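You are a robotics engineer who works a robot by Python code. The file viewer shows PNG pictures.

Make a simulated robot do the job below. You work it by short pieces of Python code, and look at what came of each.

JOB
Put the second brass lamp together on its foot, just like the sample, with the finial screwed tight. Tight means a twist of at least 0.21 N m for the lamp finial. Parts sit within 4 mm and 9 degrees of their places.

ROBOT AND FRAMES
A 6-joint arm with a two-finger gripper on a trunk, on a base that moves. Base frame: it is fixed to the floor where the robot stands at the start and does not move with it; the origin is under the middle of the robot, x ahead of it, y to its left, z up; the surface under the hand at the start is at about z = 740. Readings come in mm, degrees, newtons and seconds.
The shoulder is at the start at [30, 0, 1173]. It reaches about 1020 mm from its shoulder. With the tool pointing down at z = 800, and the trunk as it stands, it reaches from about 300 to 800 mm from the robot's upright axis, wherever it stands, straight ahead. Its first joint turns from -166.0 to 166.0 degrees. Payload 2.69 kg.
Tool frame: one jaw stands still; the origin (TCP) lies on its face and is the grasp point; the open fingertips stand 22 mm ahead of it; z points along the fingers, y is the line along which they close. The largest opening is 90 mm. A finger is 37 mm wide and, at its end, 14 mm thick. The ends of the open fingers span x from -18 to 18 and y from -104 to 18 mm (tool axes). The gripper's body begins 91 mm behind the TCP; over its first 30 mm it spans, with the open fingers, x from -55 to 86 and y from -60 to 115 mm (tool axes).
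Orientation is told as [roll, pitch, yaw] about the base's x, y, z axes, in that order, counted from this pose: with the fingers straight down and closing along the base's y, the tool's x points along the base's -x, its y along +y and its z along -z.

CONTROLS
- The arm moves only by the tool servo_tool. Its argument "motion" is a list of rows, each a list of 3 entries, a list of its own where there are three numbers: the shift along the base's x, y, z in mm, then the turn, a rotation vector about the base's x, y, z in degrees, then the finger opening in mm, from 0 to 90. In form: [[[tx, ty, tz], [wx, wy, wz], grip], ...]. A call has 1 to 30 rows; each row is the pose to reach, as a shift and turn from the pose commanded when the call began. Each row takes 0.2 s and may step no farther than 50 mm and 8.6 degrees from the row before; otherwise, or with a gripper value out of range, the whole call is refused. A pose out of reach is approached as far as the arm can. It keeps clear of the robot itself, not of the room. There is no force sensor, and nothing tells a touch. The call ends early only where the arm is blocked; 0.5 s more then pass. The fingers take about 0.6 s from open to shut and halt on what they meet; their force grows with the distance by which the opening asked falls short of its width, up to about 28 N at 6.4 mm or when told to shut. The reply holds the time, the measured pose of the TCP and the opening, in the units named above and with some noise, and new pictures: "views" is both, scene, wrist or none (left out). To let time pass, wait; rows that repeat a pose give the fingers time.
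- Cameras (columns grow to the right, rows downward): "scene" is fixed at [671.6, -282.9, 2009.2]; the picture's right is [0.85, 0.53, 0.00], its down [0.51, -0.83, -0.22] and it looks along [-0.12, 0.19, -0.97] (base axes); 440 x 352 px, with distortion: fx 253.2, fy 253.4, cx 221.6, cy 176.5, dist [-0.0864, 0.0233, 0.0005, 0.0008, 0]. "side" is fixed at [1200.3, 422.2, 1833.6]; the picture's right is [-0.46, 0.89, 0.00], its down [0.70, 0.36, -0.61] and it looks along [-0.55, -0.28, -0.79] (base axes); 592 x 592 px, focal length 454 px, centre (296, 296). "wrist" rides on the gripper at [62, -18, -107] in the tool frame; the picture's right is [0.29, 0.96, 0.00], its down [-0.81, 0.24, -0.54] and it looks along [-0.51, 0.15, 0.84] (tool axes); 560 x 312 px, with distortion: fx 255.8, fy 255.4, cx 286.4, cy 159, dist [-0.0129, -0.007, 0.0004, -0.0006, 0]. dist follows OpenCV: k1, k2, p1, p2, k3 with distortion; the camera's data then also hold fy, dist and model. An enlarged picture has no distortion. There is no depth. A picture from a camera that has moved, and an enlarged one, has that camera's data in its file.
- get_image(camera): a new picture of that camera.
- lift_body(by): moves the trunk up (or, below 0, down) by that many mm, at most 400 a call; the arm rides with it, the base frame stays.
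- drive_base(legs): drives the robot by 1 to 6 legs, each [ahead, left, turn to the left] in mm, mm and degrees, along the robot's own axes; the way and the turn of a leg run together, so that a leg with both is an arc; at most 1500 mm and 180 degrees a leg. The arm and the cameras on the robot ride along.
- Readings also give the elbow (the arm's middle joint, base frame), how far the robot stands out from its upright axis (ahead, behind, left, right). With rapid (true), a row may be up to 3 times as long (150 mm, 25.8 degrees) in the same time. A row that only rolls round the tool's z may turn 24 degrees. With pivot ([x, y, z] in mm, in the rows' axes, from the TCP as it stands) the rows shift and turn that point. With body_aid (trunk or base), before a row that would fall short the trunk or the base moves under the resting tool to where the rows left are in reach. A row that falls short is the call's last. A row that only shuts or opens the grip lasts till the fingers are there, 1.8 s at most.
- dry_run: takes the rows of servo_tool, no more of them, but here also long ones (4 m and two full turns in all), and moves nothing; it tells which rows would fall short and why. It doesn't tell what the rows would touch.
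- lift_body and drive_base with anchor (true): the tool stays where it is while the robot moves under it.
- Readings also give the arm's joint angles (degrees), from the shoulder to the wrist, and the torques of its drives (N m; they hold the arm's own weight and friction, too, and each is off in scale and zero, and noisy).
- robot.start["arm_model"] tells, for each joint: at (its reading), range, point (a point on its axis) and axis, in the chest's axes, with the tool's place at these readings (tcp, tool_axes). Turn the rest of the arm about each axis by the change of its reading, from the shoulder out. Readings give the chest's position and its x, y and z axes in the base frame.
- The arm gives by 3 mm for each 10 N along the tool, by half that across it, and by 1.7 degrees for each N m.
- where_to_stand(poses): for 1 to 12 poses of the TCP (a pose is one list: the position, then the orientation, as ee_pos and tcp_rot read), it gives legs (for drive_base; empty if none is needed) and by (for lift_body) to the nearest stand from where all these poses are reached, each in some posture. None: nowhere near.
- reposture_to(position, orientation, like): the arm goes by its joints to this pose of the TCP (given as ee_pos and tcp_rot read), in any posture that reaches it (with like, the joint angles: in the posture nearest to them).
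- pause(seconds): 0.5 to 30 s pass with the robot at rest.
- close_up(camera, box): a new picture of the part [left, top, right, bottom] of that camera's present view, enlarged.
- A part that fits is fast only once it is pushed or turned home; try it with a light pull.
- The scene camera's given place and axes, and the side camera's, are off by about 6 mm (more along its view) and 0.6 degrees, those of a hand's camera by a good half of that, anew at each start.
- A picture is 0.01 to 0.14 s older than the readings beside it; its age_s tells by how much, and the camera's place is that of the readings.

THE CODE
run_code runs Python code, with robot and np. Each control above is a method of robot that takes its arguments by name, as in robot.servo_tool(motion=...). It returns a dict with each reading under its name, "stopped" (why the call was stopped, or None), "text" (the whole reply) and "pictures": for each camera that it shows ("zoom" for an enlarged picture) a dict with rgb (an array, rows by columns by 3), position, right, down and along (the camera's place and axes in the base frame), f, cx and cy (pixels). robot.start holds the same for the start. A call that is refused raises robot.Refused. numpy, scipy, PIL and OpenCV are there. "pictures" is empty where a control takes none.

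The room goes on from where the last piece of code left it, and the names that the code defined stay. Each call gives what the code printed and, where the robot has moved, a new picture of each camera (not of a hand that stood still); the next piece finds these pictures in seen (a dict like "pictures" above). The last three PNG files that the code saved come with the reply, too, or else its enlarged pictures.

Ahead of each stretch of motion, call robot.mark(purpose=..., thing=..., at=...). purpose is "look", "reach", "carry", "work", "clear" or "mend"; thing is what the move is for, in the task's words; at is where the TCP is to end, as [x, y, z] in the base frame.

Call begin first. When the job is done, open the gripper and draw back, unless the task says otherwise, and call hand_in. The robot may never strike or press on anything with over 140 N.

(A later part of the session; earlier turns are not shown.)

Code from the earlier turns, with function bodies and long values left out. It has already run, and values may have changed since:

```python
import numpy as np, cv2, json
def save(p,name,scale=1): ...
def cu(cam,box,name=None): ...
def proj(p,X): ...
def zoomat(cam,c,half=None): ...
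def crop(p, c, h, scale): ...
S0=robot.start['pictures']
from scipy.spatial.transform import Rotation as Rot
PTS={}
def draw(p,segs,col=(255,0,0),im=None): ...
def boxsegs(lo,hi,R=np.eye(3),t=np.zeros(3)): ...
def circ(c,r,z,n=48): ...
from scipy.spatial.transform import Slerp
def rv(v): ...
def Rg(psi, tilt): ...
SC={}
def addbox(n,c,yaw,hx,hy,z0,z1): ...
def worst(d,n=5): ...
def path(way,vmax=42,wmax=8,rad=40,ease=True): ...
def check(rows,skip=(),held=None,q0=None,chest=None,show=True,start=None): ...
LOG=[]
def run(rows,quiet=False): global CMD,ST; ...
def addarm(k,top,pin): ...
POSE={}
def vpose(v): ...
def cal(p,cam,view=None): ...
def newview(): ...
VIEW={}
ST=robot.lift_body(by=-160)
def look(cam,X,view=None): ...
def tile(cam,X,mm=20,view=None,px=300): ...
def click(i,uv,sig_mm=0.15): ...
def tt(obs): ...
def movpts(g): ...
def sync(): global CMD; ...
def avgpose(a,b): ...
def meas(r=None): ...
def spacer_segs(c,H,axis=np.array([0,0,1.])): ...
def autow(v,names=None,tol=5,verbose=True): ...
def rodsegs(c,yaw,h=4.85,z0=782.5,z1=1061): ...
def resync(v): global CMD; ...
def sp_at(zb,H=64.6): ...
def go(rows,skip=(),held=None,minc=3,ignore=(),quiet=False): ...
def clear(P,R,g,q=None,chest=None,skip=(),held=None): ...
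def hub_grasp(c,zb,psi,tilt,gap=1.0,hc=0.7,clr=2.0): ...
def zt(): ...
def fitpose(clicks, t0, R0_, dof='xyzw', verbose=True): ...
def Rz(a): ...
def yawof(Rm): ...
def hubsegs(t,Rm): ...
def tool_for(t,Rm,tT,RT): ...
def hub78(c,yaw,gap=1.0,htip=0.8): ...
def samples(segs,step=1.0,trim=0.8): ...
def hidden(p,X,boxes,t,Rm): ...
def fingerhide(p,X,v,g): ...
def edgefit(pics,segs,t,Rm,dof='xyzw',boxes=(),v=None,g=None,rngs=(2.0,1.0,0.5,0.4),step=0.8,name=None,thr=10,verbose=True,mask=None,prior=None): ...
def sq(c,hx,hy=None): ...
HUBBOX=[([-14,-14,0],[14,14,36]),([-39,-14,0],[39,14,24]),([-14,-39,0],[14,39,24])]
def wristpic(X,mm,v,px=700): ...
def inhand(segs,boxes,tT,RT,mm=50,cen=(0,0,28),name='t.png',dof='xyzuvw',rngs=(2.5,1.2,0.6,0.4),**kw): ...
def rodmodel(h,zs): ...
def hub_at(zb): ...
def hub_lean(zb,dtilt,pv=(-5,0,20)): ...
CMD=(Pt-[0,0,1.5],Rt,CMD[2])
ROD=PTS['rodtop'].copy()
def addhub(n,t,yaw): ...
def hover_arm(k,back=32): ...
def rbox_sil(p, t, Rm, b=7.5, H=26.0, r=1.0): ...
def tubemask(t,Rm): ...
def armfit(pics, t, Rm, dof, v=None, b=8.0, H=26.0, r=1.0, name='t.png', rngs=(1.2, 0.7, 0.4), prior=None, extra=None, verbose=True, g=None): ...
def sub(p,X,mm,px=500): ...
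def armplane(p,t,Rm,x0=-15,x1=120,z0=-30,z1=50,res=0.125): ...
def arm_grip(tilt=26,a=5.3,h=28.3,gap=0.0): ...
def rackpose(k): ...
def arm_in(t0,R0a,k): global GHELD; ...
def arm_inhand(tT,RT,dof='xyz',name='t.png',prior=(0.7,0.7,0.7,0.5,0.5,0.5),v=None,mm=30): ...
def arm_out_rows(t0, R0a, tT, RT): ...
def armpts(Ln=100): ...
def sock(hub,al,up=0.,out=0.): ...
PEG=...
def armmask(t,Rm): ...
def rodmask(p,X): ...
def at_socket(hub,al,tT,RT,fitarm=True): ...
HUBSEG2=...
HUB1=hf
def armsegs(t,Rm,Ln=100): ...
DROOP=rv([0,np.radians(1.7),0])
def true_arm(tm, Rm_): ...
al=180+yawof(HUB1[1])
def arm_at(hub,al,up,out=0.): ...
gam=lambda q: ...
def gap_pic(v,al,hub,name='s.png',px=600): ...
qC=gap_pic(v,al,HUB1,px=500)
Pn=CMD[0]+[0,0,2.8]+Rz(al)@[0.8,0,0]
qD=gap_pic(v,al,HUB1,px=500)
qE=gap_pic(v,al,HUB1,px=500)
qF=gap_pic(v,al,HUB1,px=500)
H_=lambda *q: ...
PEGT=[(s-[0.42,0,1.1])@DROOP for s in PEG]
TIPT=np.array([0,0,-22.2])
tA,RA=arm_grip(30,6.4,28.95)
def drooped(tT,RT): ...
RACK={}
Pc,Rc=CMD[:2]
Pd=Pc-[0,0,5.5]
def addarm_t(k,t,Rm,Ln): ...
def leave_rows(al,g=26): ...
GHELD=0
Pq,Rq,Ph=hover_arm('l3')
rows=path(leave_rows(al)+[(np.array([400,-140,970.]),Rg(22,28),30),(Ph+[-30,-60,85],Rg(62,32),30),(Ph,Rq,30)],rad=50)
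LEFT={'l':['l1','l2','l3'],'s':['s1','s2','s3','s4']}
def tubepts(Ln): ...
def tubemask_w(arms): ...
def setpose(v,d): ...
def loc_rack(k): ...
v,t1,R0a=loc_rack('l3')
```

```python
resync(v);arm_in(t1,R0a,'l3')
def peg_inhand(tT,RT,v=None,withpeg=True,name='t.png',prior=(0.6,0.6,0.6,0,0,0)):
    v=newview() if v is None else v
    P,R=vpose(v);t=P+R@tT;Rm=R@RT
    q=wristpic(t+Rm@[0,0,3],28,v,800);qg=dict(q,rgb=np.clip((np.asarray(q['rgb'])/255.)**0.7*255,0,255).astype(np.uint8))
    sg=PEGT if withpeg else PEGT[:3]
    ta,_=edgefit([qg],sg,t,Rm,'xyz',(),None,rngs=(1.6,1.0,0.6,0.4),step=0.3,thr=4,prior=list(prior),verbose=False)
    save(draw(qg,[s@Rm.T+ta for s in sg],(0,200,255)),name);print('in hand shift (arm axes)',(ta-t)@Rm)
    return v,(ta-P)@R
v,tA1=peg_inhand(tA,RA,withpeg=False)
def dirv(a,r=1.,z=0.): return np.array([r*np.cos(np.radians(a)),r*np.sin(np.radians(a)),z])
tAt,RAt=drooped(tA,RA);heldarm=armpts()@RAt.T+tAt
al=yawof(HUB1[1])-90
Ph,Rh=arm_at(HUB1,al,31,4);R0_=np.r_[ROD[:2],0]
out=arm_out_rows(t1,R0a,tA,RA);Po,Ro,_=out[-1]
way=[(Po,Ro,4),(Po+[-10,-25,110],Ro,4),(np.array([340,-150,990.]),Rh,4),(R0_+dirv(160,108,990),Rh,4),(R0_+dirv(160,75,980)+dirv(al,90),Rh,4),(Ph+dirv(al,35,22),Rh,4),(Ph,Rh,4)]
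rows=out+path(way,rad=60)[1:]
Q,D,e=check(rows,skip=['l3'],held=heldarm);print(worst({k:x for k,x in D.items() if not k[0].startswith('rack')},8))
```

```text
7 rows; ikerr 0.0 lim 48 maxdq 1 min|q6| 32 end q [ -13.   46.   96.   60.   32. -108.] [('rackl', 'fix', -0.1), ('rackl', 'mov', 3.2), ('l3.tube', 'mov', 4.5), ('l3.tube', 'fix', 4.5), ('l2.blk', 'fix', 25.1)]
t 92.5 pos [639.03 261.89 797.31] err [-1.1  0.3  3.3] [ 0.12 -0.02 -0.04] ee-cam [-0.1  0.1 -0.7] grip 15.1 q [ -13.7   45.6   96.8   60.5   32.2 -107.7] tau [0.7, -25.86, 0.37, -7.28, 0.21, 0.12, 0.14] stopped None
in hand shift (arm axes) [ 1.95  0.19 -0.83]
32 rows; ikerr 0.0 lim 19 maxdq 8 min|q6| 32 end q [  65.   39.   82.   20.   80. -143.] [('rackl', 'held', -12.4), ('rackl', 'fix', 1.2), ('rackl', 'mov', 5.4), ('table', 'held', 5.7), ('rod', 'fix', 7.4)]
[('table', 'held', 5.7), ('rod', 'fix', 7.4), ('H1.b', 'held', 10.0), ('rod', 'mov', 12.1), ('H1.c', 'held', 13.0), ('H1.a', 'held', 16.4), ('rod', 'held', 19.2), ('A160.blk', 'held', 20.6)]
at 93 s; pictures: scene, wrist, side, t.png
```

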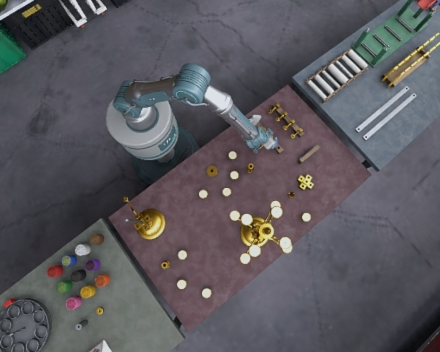

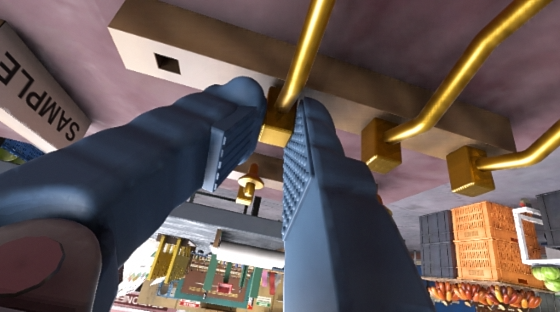

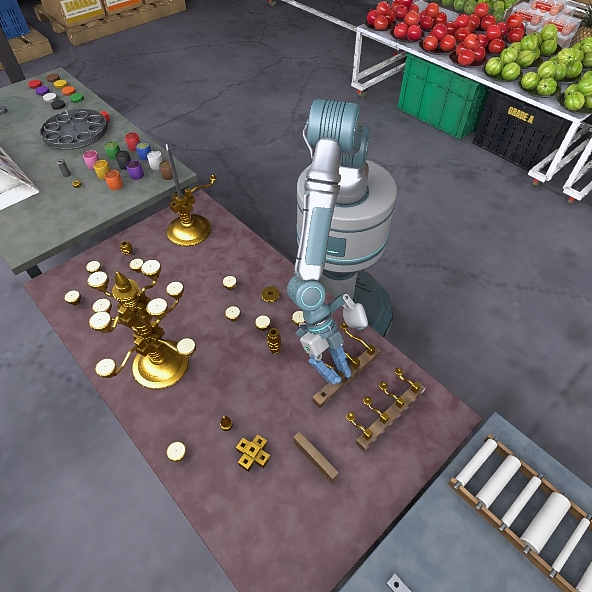

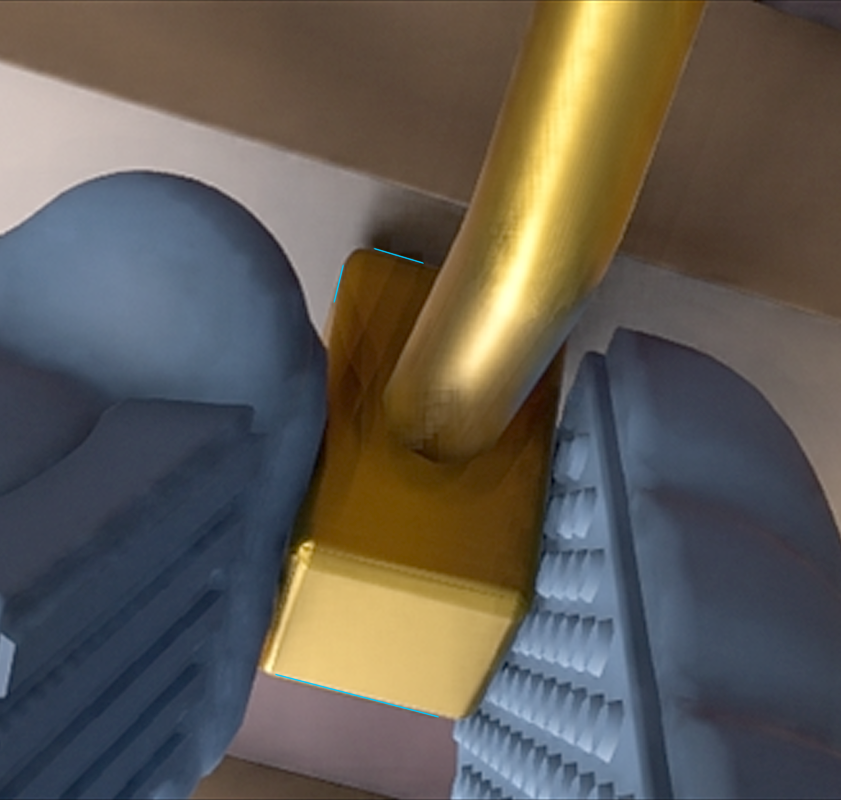

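```python
PTS['l3top']=t1+R0a@[0,0,26]-[0,0,0.5]
v,t1b,_=loc_rack('l3');P,R=vpose(v);print('in hand (arm axes)',((t1-P)@R-tA)@RA,((t1b-P)@R-tA)@RA)
for c,s in LOG[-12:]: print(np.round(np.array(s['ee_pos'])-c[0],1),s['joint torques'][1],s['chest position'],s['trunk travel left (down, up)'])
```

```text
edgefit [-0.95  0.26  0.27] [0. 0. 0.] moved [-0.95  0.26  0.27] n [180, 481] med 0.09 sd [0.05 0.11 0.08]
block vs plan [ 0.06 -0.24  0.15] true-cmd [-0.16  0.12  2.67]
in hand (arm axes) [ 0.32  0.3  -2.67] [ 0.38  0.06 -2.52]
[-3.2  2.4  0.5] -31.3 [3.4, 0.9, 1014.1] [-82.0, 458.0]
[-2.3 -1.2  1.6] -16.86 [1.1, -1.6, 1013.8] [-82.0, 458.0]
[ 1.2  1.4 -2.2] -18.53 [1.2, -1.8, 1013.8] [-82.0, 458.0]
[-0.3  0.8  0.9] -10.84 [0.2, -0.3, 1013.4] [-82.0, 458.0]
[-0.4 -0.  -4.2] -19.14 [1.3, -3.1, 1012.7] [-82.0, 458.0]
[-0.1 -0.2 -3.3] -15.86 [0.9, -2.7, 1012.8] [-82.0, 458.0]
[ 1.  -0.5 -4.4] -18.48 [1.5, -3.3, 1012.8] [-82.0, 458.0]
[ 1.  -0.5  2.3] -10.33 [0.7, -0.5, 1012.9] [-82.0, 458.0]
[ 2.9 -0.2 -3.4] -19.34 [1.2, -2.7, 1012.8] [-82.0, 458.0]
[ 0.7  2.7 -3.1] -16.99 [1.1, -2.2, 1012.9] [-82.0, 458.0]
[-0.   0.4 -5.2] -26.21 [2.9, 0.6, 1012.5] [-82.0, 458.0]
[-1.2  0.4  2.6] -25.86 [2.9, 0.7, 1012.5] [-82.0, 458.0]
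at 93 s; pictures: t.png
```

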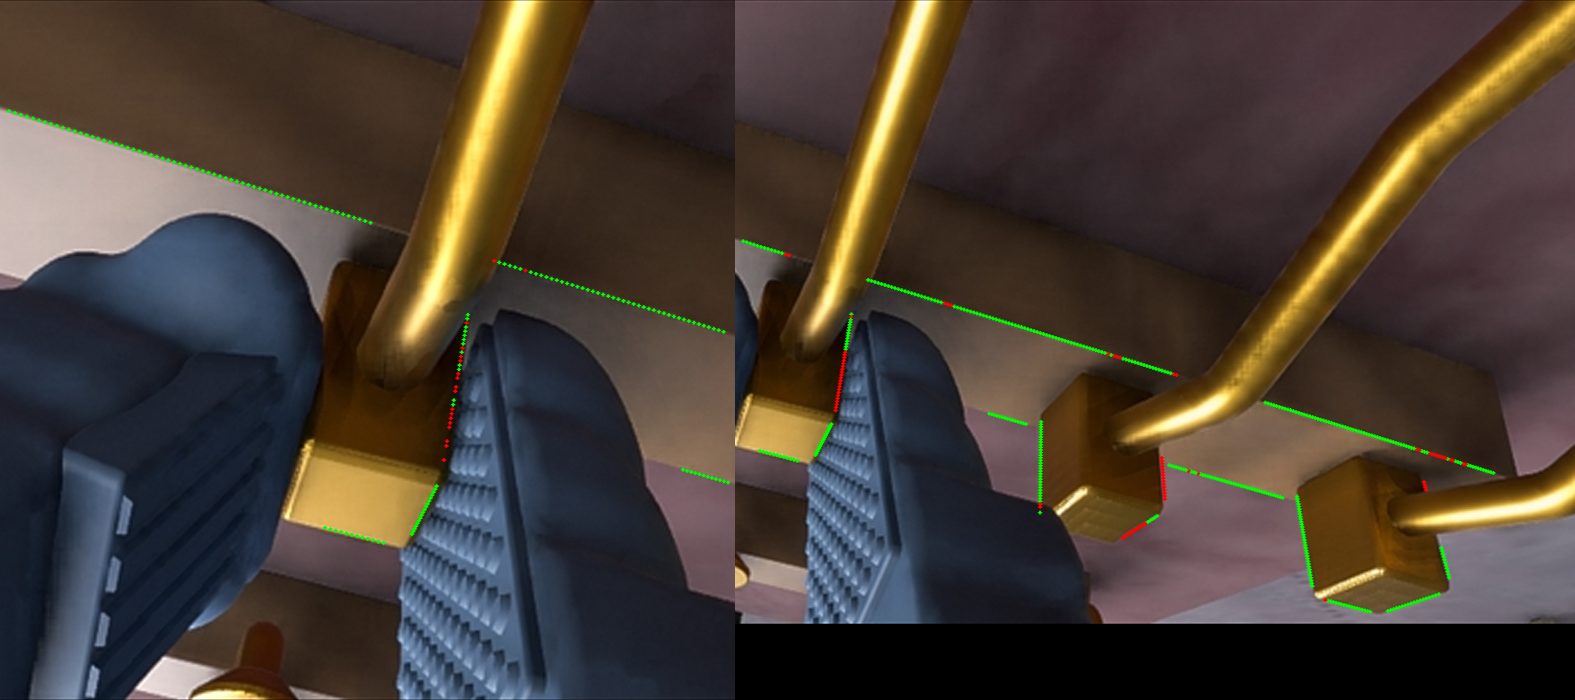

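```python
def path(way,vmax=42,wmax=8,rad=40,tail=(0.72,0.48,0.28,0.14,0.05,0.012),head=(0.33,0.67)):
    Ps=np.array([w[0] for w in way],float);Rs=Rot.from_matrix(np.array([w[1] for w in way]));gs=np.array([w[2] for w in way],float)
    L=np.array([max(np.linalg.norm(Ps[i+1]-Ps[i]),np.degrees((Rs[i+1]*Rs[i].inv()).magnitude())*vmax/wmax,1e-3) for i in range(len(way)-1)])
    S=np.r_[0,np.cumsum(L)];sl=Slerp(S,Rs)
    def at(s):
        s=float(np.clip(s,0,S[-1]));return np.array([np.interp(s,S,Ps[:,k]) for k in range(3)]),sl(s),np.interp(s,S,gs)
    def sm(s):
        for i in range(1,len(way)-1):
            r=min(rad,0.5*L[i-1],0.5*L[i])
            if abs(s-S[i])<r:
                u=(s-S[i]+r)/(2*r);a=at(S[i]-r);b=at(S[i]);c=at(S[i]+r)
                P=(1-u)**2*a[0]+2*u*(1-u)*b[0]+u*u*c[0]
                w=(1-u)**2*(a[1]*b[1].inv()).as_rotvec()+u*u*(c[1]*b[1].inv()).as_rotvec()
                return P,(Rot.from_rotvec(w)*b[1]).as_matrix(),at(s)[2]
        a=at(s);return a[0],a[1].as_matrix(),a[2]
    n=max(0,int(np.ceil(S[-1]/vmax-sum(head)-sum(tail))));w=np.r_[head,np.ones(n),tail]
    return [sm(s) for s in np.cumsum(w)/w.sum()*S[-1]]
Pc,Rc=CMD[:2];Pn=Pc+R0a@[0.3,0,-2.6]
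robot.mark(purpose='mend',thing='long arm',at=[float(x) for x in Pn])
run([(Pc,Rc,20),(Pn,Rc,20),(Pn,Rc,15),(Pn,Rc,4)],quiet=True)
v,t1b,_=loc_rack('l3');P,R=vpose(v);tA1=(t1b-P)@R;print('in hand (arm axes)',(tA1-tA)@RA)
assert np.abs((tA1-tA)@RA).max()<1.3
resync(v)
tAt,RAt=drooped(tA1,RA);heldarm=armpts()@RAt.T+tAt
def carry_arm(k,way_fn,hub,al,Ln=100):
    Ph,Rh=arm_at(hub,al,31.5,4)
    out=arm_out_rows(None,None,tA1,RA);Po,Ro,_=out[-1]
    rows=out+path([(Po,Ro,4)]+way_fn(Po,Ro,Ph,Rh)+[(Ph+dirv(al,32,22),Rh,4),(Ph,Rh,4)],rad=60,head=(0.45,0.7))
    robot.mark(purpose='carry',thing='long arm' if Ln==100 else 'short arm',at=[float(x) for x in arm_at(hub,al,0)[0]])
    go(rows,skip=[k],held=armpts(Ln)@RAt.T+tAt,ignore=[('rack'+k[0],x) for x in('held','fix','mov')],minc=4)
    for s in('blk','tube','disc','pin'): SC.pop(k+'.'+s)
    LEFT[k[0]].remove(k)
PLACED=[(*sock(HUB1,180+yawof(HUB1[1])),100)]
def loc_socket(hub,al,withpeg=True):
    global tAt
    v,tA2=peg_inhand(tAt,RAt,withpeg=withpeg,name='s.png');P,R=vpose(v);ta=P+R@tA2;Rm=R@RAt
    qw=wristpic(hub[0]+Rz(al)@[20,0,26],48,v,900);am=armmask(ta,Rm);tm=tubemask_w(PLACED)
    def mask(p,X):
        ok=am(p,X)&rodmask(p,X)&tm(p,X)
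        for t,Rr,_ in PLACED: ok&=~hidden(p,(X-t)@Rr,[([-9,-9,-1],[9,9,27])],t,Rr)
        return ok
    th_,Rh_=edgefit([qw],HUBSEG2,hub[0],hub[1],'xyzw',HUBBOX,v,rngs=(2.5,1.5,0.8,0.4),mask=mask,name='t.png',prior=[.3,.3,.3,0,0,.3])
    setpose(v,th_-hub[0]);P,R=vpose(v);dy=(yawof(Rh_)-yawof(hub[1])+180)%360-180
    tip=P+R@(tA2+RAt@TIPT);s_,Rs_=sock(hub,al+dy)
    print('hub turned %.2f'%dy,'| tip - socket (out,left,up)',(tip-s_)@Rs_,'| attitude',np.degrees(Rot.from_matrix(Rs_.T@R@RAt).as_rotvec()),'true-cmd',P-CMD[0])
    return v,tA2,dy
carry_arm('l3',lambda Po,Ro,Ph,Rh:[(Po+[-10,-25,110],Ro,4),(np.array([340,-150,990.]),Rh,4),(R0_+dirv(160,108,990),Rh,4),(R0_+dirv(160,75,980)+dirv(al,90),Rh,4)],HUB1,al)
v,tA2,dy=loc_socket(HUB1,al)
P,R=vpose(v);pa=tile('side',P+R@(tA2+RAt@[55,0,15]),62,px=750);im=armplane(pa,P+R@tA2,R@RAt,z0=-30,z1=50);cv2.line(im,(0,int(42.8/.125)),(1080,int(42.8/.125)),(0,255,255),1);save(im,'u.png')
```

```text
edgefit [-0.95 -0.44  0.54] [0. 0. 0.] moved [-0.95 -0.44  0.54] n [133, 415] med 0.09 sd [0.07 0.15 0.1 ]
block vs plan [-0.07 -0.01  0.01] true-cmd [0.49 0.08 3.24]
in hand (arm axes) [ 0.02 -0.24 -0.56]
36 rows; ikerr 0.1 lim 19 maxdq 8 min|q6| 32 end q [  65.   39.   82.   20.   80. -143.] [('rackl', 'held', -12.4), ('rackl', 'fix', 1.8), ('table', 'held', 5.7), ('rackl', 'mov', 5.9), ('rod', 'fix', 7.3)]
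t 103.1 pos [ 331.82 -461.32  932.18] err [ 1.2 -0.9 -1.3] [0.06 0.04 0.24] ee-cam [-2.   1.3 -0.6] grip 15.1 q [  65.2   38.3   83.6   19.8   79.7 -142.8] tau [0.4, -26.62, 0.42, -9.21, 0.23, 0.61, 0.17] stopped None
in hand shift (arm axes) [2.37 0.2  1.93]
edgefit [ 352.05 -427.09  848.7 ] [-20.59   0.     0.  ] moved [1.01 0.16 0.33] n [262] med 0.04 sd [0.05 0.13 0.16 0.07]
hub turned -0.51 | tip - socket (out,left,up) [ 6.96 -0.24  9.3 ] | attitude [-0.07  0.07  0.84] true-cmd [-0.86 -0.43 -1.92]
at 103 s; pictures: scene, wrist, side, s.png, t.png, u.png
```

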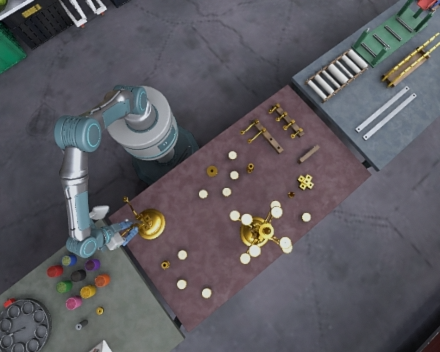

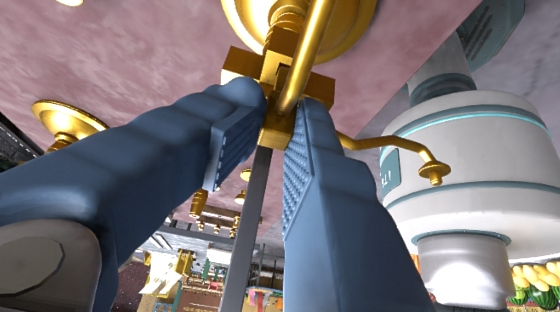

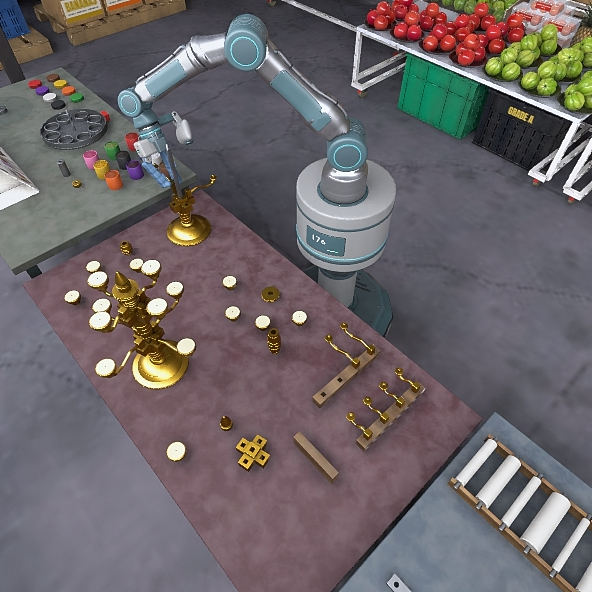

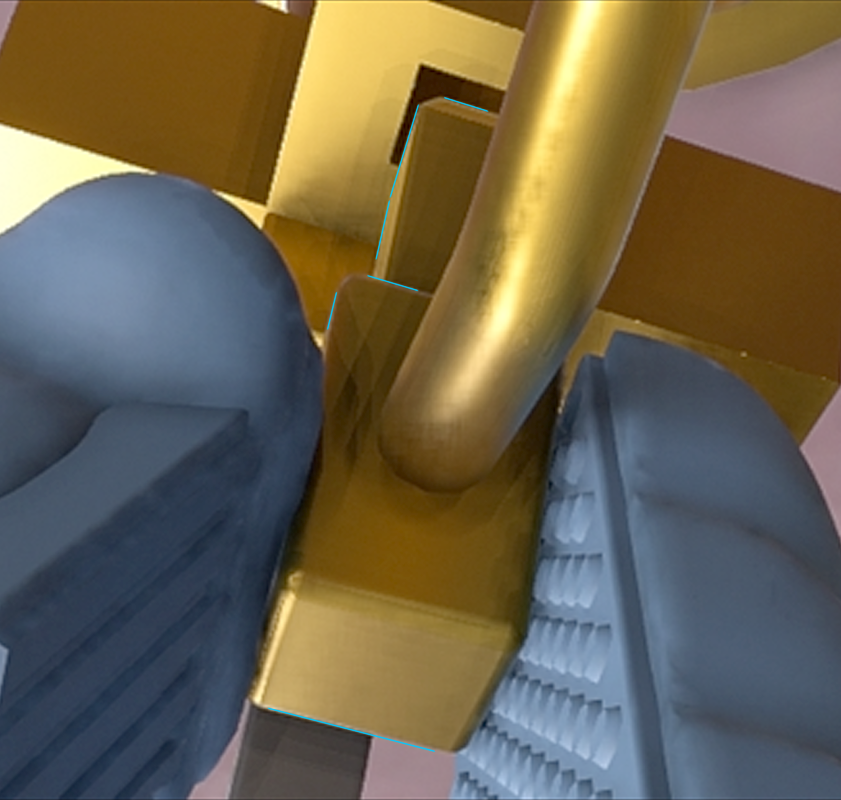

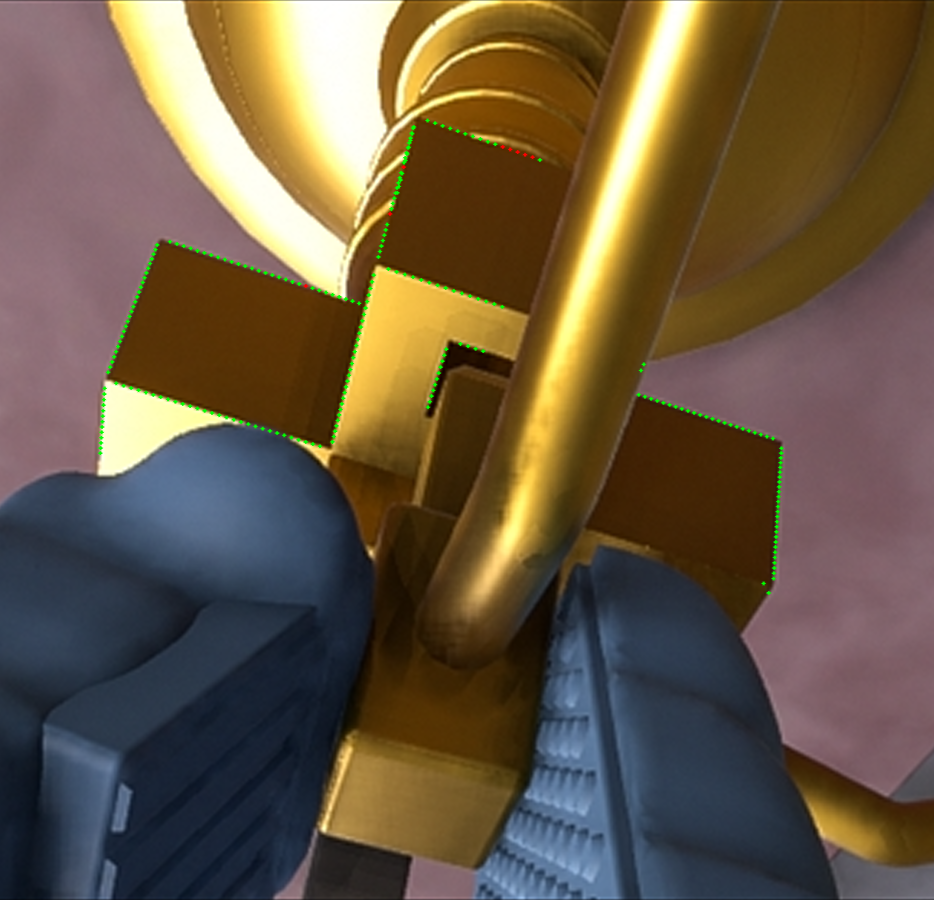

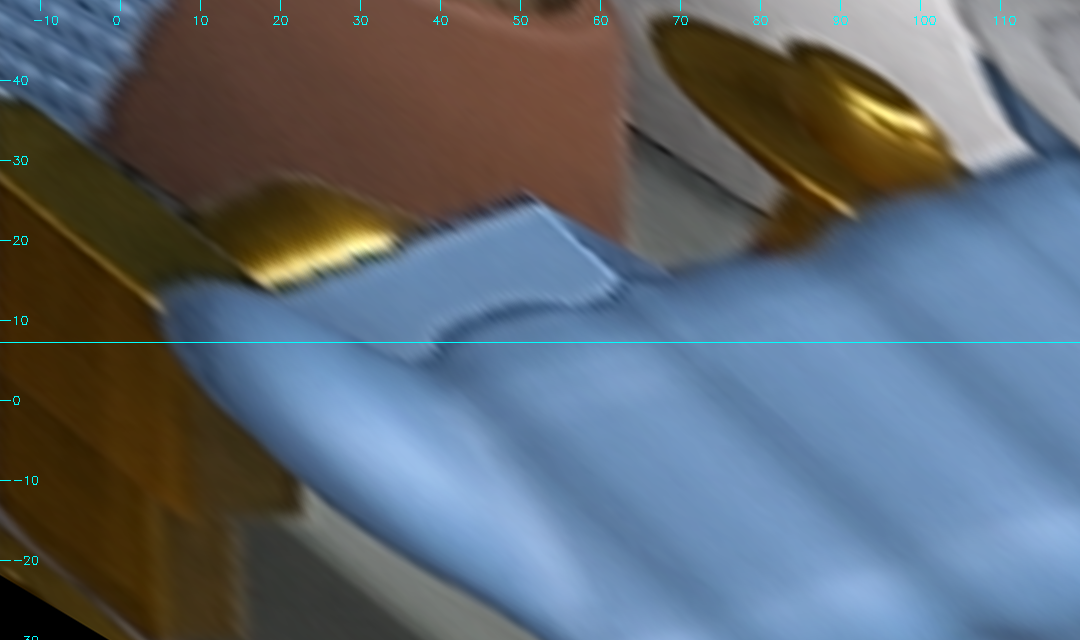

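```python
def tocam(p,t,Rm):
    q=dict(p);q['position']=(p['position']-t)@Rm
    for k in('right','down','along'): q[k]=p[k]@Rm
    return q
PIV=np.array([3,0,21.])
def peg_inhand2(tT,RT,v,name='s.png'):
    # tT,RT: pose in the hand as gripped; the arm may since have turned about the grip
    P,R=vpose(v);t=P+R@tT;Rm=R@RT
    q=wristpic(t+Rm@[0,0,3],28,v,800);qg=dict(q,rgb=np.clip((np.asarray(q['rgb'])/255.)**0.7*255,0,255).astype(np.uint8))
    qa_=tocam(qg,t+Rm@PIV,Rm);sg=[s-PIV for s in PEGT]
    d,Q_=edgefit([qa_],sg,np.zeros(3),rv([0,np.radians(0.8),0]),'xyzv',(),None,rngs=(1.6,1.0,0.6,0.4),step=0.3,thr=4,prior=[1.2,0.6,1.2,0,0.08,0],verbose=False)
    save(draw(qa_,[s@Q_.T+d for s in sg],(0,200,255)),name)
    RT2=RT@Q_;tT2=tT+RT@(PIV+d-Q_@PIV);print('grip point shift',d,'droop %.2f'%np.degrees(Rot.from_matrix(Q_).as_rotvec()[1]))
    return tT2,RT2
tAt,RAt=peg_inhand2(tA1,RA,v)
P,R=vpose(v);t=P+R@tAt;Rm=R@RAt;s_,Rs_=sock(HUB1,al+dy);print('tip - socket',(t+Rm@TIPT-s_)@Rs_)
def pegsegs(t,Rm): return boxsegs([-5,-5,-19.3],[5,5,0],Rm,t)+[sq((0,0,-22.2),3.7)@Rm.T+t]+boxsegs([-8,-8,0],[8,8,26],Rm,t)+[circ([100,0],3.6,36)@Rm.T+t]
q1_=tile('side',t+[0,0,0],32,px=700);q2_=tile('side',t+Rm@[100,0,33],16,px=700)
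save(np.hstack([draw(q1_,pegsegs(t,Rm))[:700,:700],draw(q2_,pegsegs(t,Rm))[:700,:700]]),'t.png')
```

```text
grip point shift [0.04 0.17 0.78] droop -0.20
tip - socket [ 6.04 -0.29  8.08]
at 103 s; pictures: s.png, t.png
```

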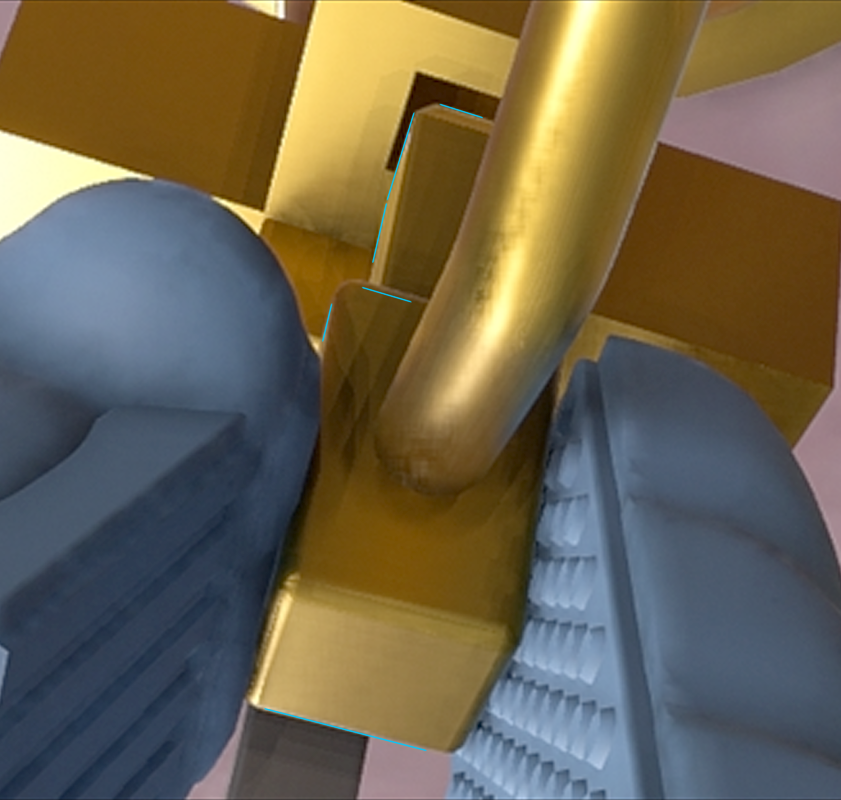

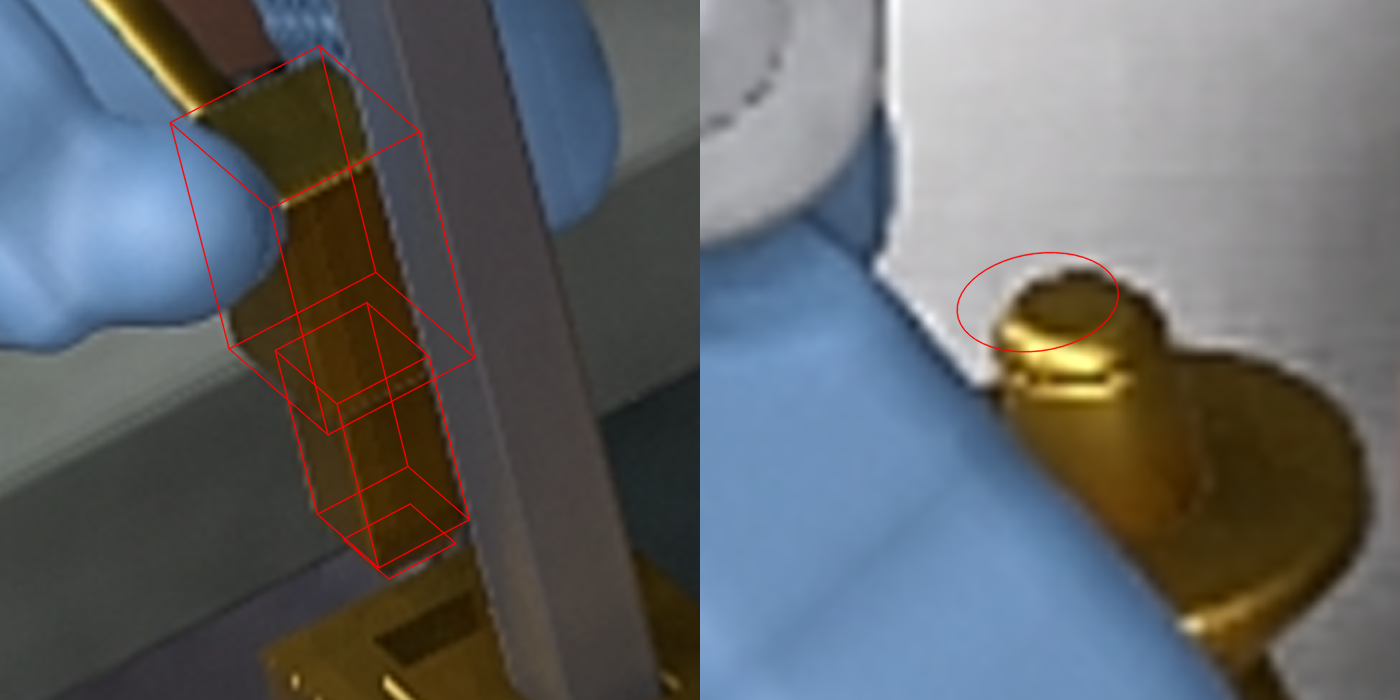

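```python
def insert_arm(v,hub,al,dy,Ln=100):
    resync(v);hb=(hub[0],Rz(dy)@hub[1]);a=al+dy
    P,R=CMD[:2];s_,Rs_=sock(hb,a);o=(P+R@tAt-s_)@Rs_
    seq=[(o[2]-0.8,o[0]*0.55),(27.5,o[0]*0.12),(25.6,0),(23,0),(20,0),(16,0),(11,0),(6,0),(2,0),(-0.8,0),(-2.4,0),(-2.6,0)]
    rows=[(*arm_at(hb,a,u,oo),4) for u,oo in seq]
    check(rows[:9]);robot.mark(purpose='work',thing='long arm' if Ln==100 else 'short arm',at=[float(x) for x in arm_at(hb,a,0)[0]])
    assert np.linalg.norm(rows[0][0]-P)<8
    if not run(rows): raise RuntimeError('stopped')
    v,tA2,dy2=loc_socket(hub,al,withpeg=False);P,R=vpose(v);s_,Rs_=sock(hub,al+dy2);o=(P+R@tA2-s_)@Rs_
    gap=o[2]-o[0]*np.tan(np.radians(29));print('seat gap %.2f'%gap,o)
    return v,gap,dy2
v,gap,dy=insert_arm(v,HUB1,al,dy)
```

```text
9 rows; ikerr 0.0 lim 28 maxdq 1 min|q6| 78 end q [  65.   41.   84.   21.   78. -144.] [('A160.blk', 'fix', -0.9), ('H1.b', 'fix', 2.4), ('rod', 'fix', 4.0), ('H1.c', 'fix', 4.4), ('A160.tube', 'fix', 6.2)]
t 105.5 pos [ 332.1  -456.62  902.02] err [0.6 0.  3.5] [-0.35 -0.14 -0.2 ] ee-cam [ 0.2  0.  -0.8] grip 15.1 q [  65.4   40.5   85.2   21.6   77.1 -143.9] tau [0.46, -25.05, 0.74, -7.67, 0.42, 0.36, 0.1] stopped None
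in hand shift (arm axes) [ 1.83 -0.06  1.1 ]
edgefit [ 351.1  -427.46  848.45] [-18.96   0.     0.  ] moved [ 0.07 -0.21  0.08] n [170] med 0.07 sd [0.08 0.18 0.2  0.11]
hub turned 1.11 | tip - socket (out,left,up) [  1.68  -0.22 -20.65] | attitude [ 0.21 -0.29 -1.78] true-cmd [0.6  0.23 3.04]
seat gap 0.68 [ 1.56 -0.3   1.55]
at 106 s; pictures: scene, wrist, side, s.png, t.png
```

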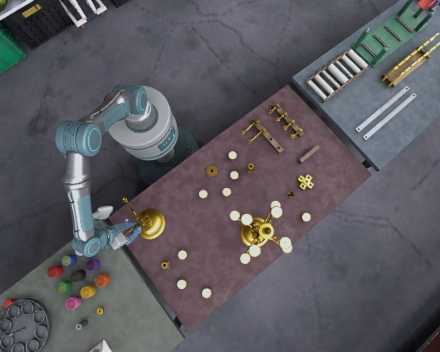

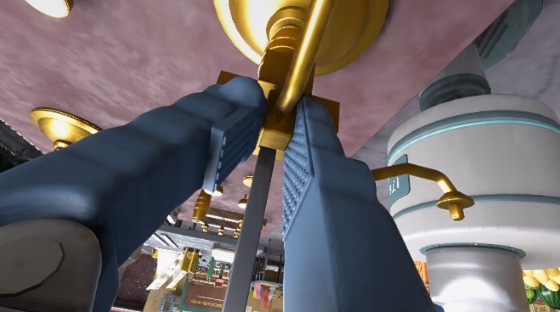

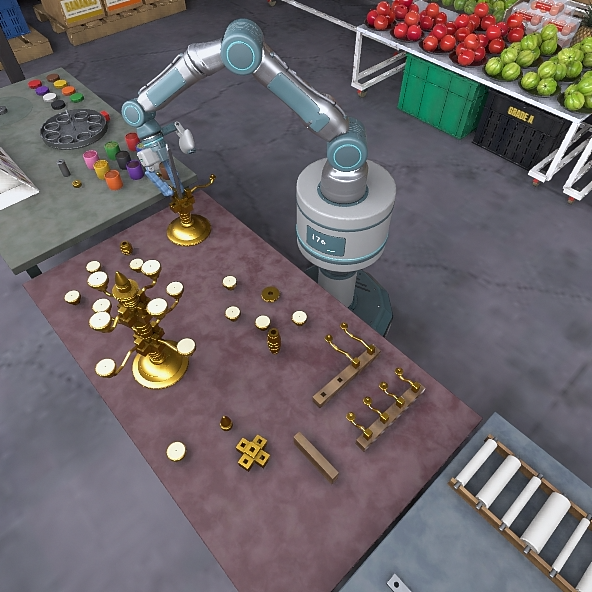

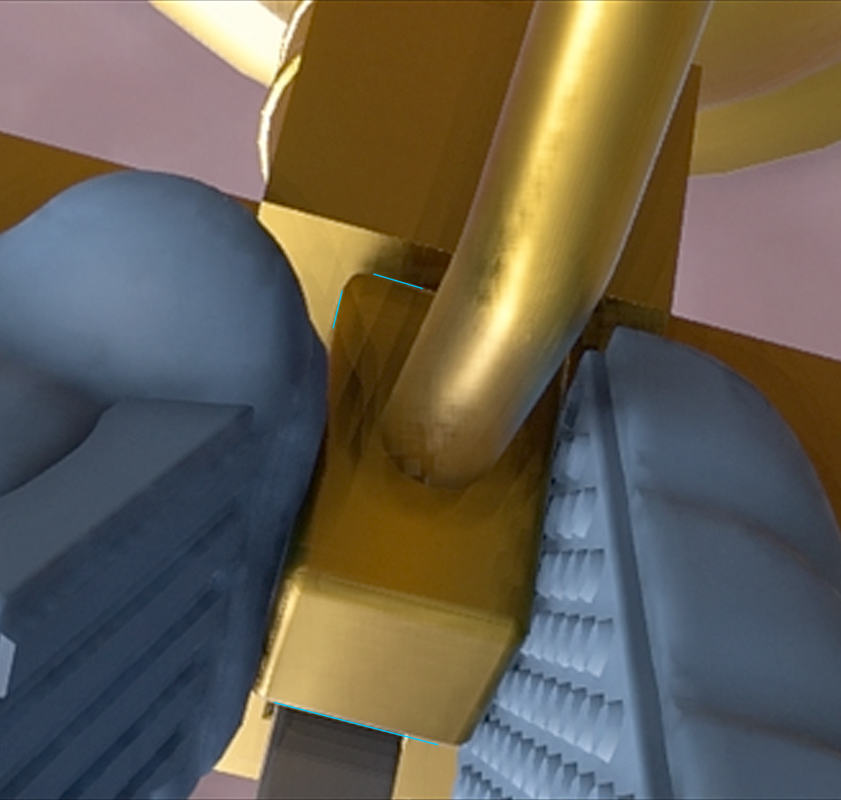

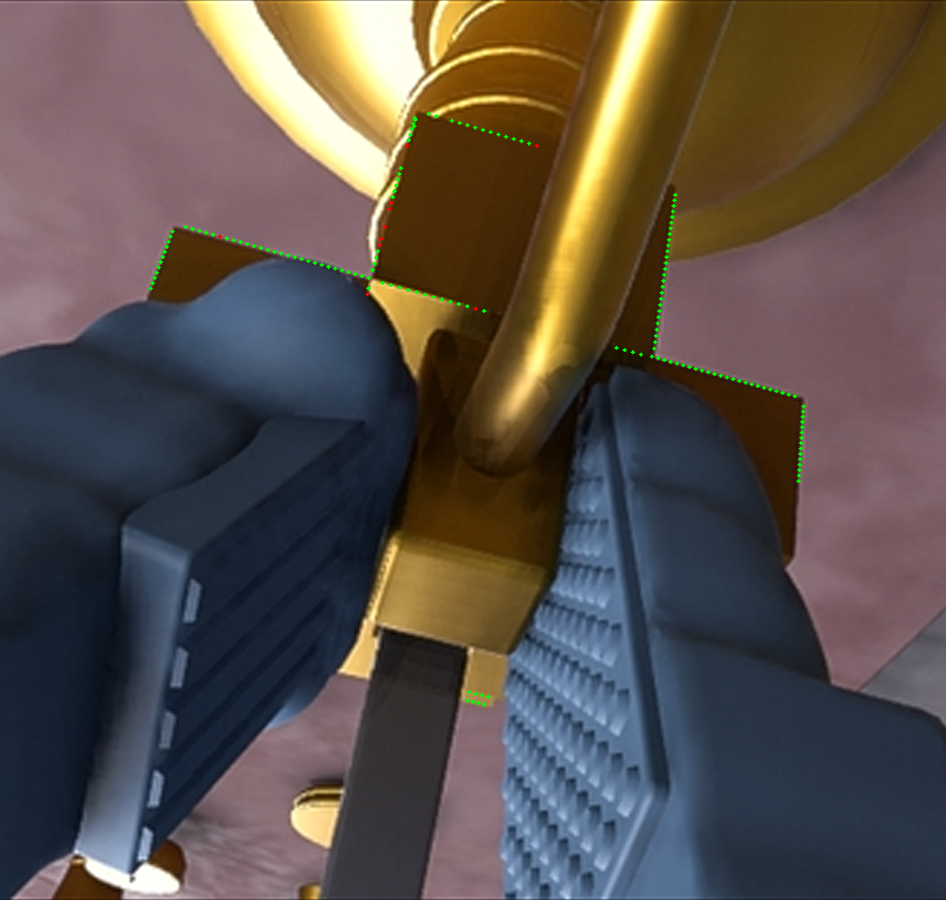

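```python
def release_arm(hub,al,dy,Ln=100):
    global GHELD,CMD
    Pc,Rc=CMD[:2];nm='long arm' if Ln==100 else 'short arm'
    robot.mark(purpose='clear',thing=nm,at=[float(x) for x in Pc-60*Rc[:,2]])
    run([(Pc+[0,0,0.8],Rc,24)],quiet=True);GHELD=0
    CMD=(CMD[0]+[0,0,2.2],CMD[1],CMD[2])
    addarm_t('A%d_%d'%(Ln,round(al)),*sock(hub,al+dy),Ln);PLACED.append((*sock(hub,al+dy),Ln))
def leave_rows(al=None,g=26):
    Pc,Rc=CMD[:2];ey,ez=Rc[:,1],Rc[:,2]
    return [CMD,(Pc+1.2*ey-9*ez,Rc,g),(Pc+3.5*ey-62*ez,Rc,g+2)]
def to_rack(k,mid):
    Pq,Rq,Ph=hover_arm(k)
    rows=path(leave_rows()+mid(Rq)+[(Ph+[-25,-55,80],Rq@np.eye(3),30),(Ph,Rq,30)],rad=55)
    robot.mark(purpose='reach',thing='long arm' if k[0]=='l' else 'short arm',at=[float(x) for x in Pq])
    ig=[(n,'fix') for n in SC if n.startswith(('A1','A5','H1','H2')) and n.endswith(('blk','.a','.b','.c'))]
    go(rows,ignore=ig,minc=4)
release_arm(HUB1,al,0.5)
Rc=CMD[1]
to_rack('l2',lambda Rq:[(R0_+dirv(160,80,985)+dirv(al,85),Rc,30),(R0_+dirv(160,108,995),Rc,30),(np.array([340,-150,990.]),Rc,30)])
v,t1,R0a=loc_rack('l2')
def lampcheck(name='s.png',z=880,mm=135):
    pa=tile2('side',np.r_[ROD[:2],z],mm);pb=tile2('scene',np.r_[ROD[:2],z],mm);save(np.hstack([pa['rgb'][:700,:700],pb['rgb'][:700,:700]]),name);return pa,pb
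def tile2(cam,X,mm,px=700):
    base=cal(S0[cam],cam);d=np.dot(X-base['position'],base['along']);h=int(mm*base['f']/d)+2
    p=cal(zoomat(cam,proj(base,X)[0],(max(h,49),)*2 if cam=='side' else (max(h,29),)*2),cam);return sub(p,X,mm,px)
pa,pb=lampcheck()
```

```text
30 rows; ikerr 0.0 lim 16 maxdq 8 min|q6| 29 end q [ -16.   38.  109.   67.   29. -114.] [('A100_-110.blk', 'fix', 1.7), ('A100_-110.tube', 'fix', 6.5), ('A160.blk', 'fix', 7.7), ('A100_-110.blk', 'mov', 9.0), ('rod', 'fix', 10.3)]
t 113.5 pos [574.47 266.37 820.11] err [ 0.6  0.1 -0.9] [-0.42 -0.14 -0.28] ee-cam [-0.4  0.3 -2.3] grip 29.8 q [ -16.1   37.3  109.5   68.    28.4 -114. ] tau [1.15, -24.76, 0.62, -7.22, 0.15, 0.35, 0.15] stopped None
edgefit [-0.08 -0.66 -0.42] [0. 0. 0.] moved [-0.08 -0.66 -0.42] n [261, 284] med 0.08 sd [0.05 0.14 0.13]
block vs plan [-1.35 -0.09 -0.88] true-cmd [ 0.45  0.92 -1.6 ]
at 113 s; pictures: scene, wrist, side, t.png, s.png
```

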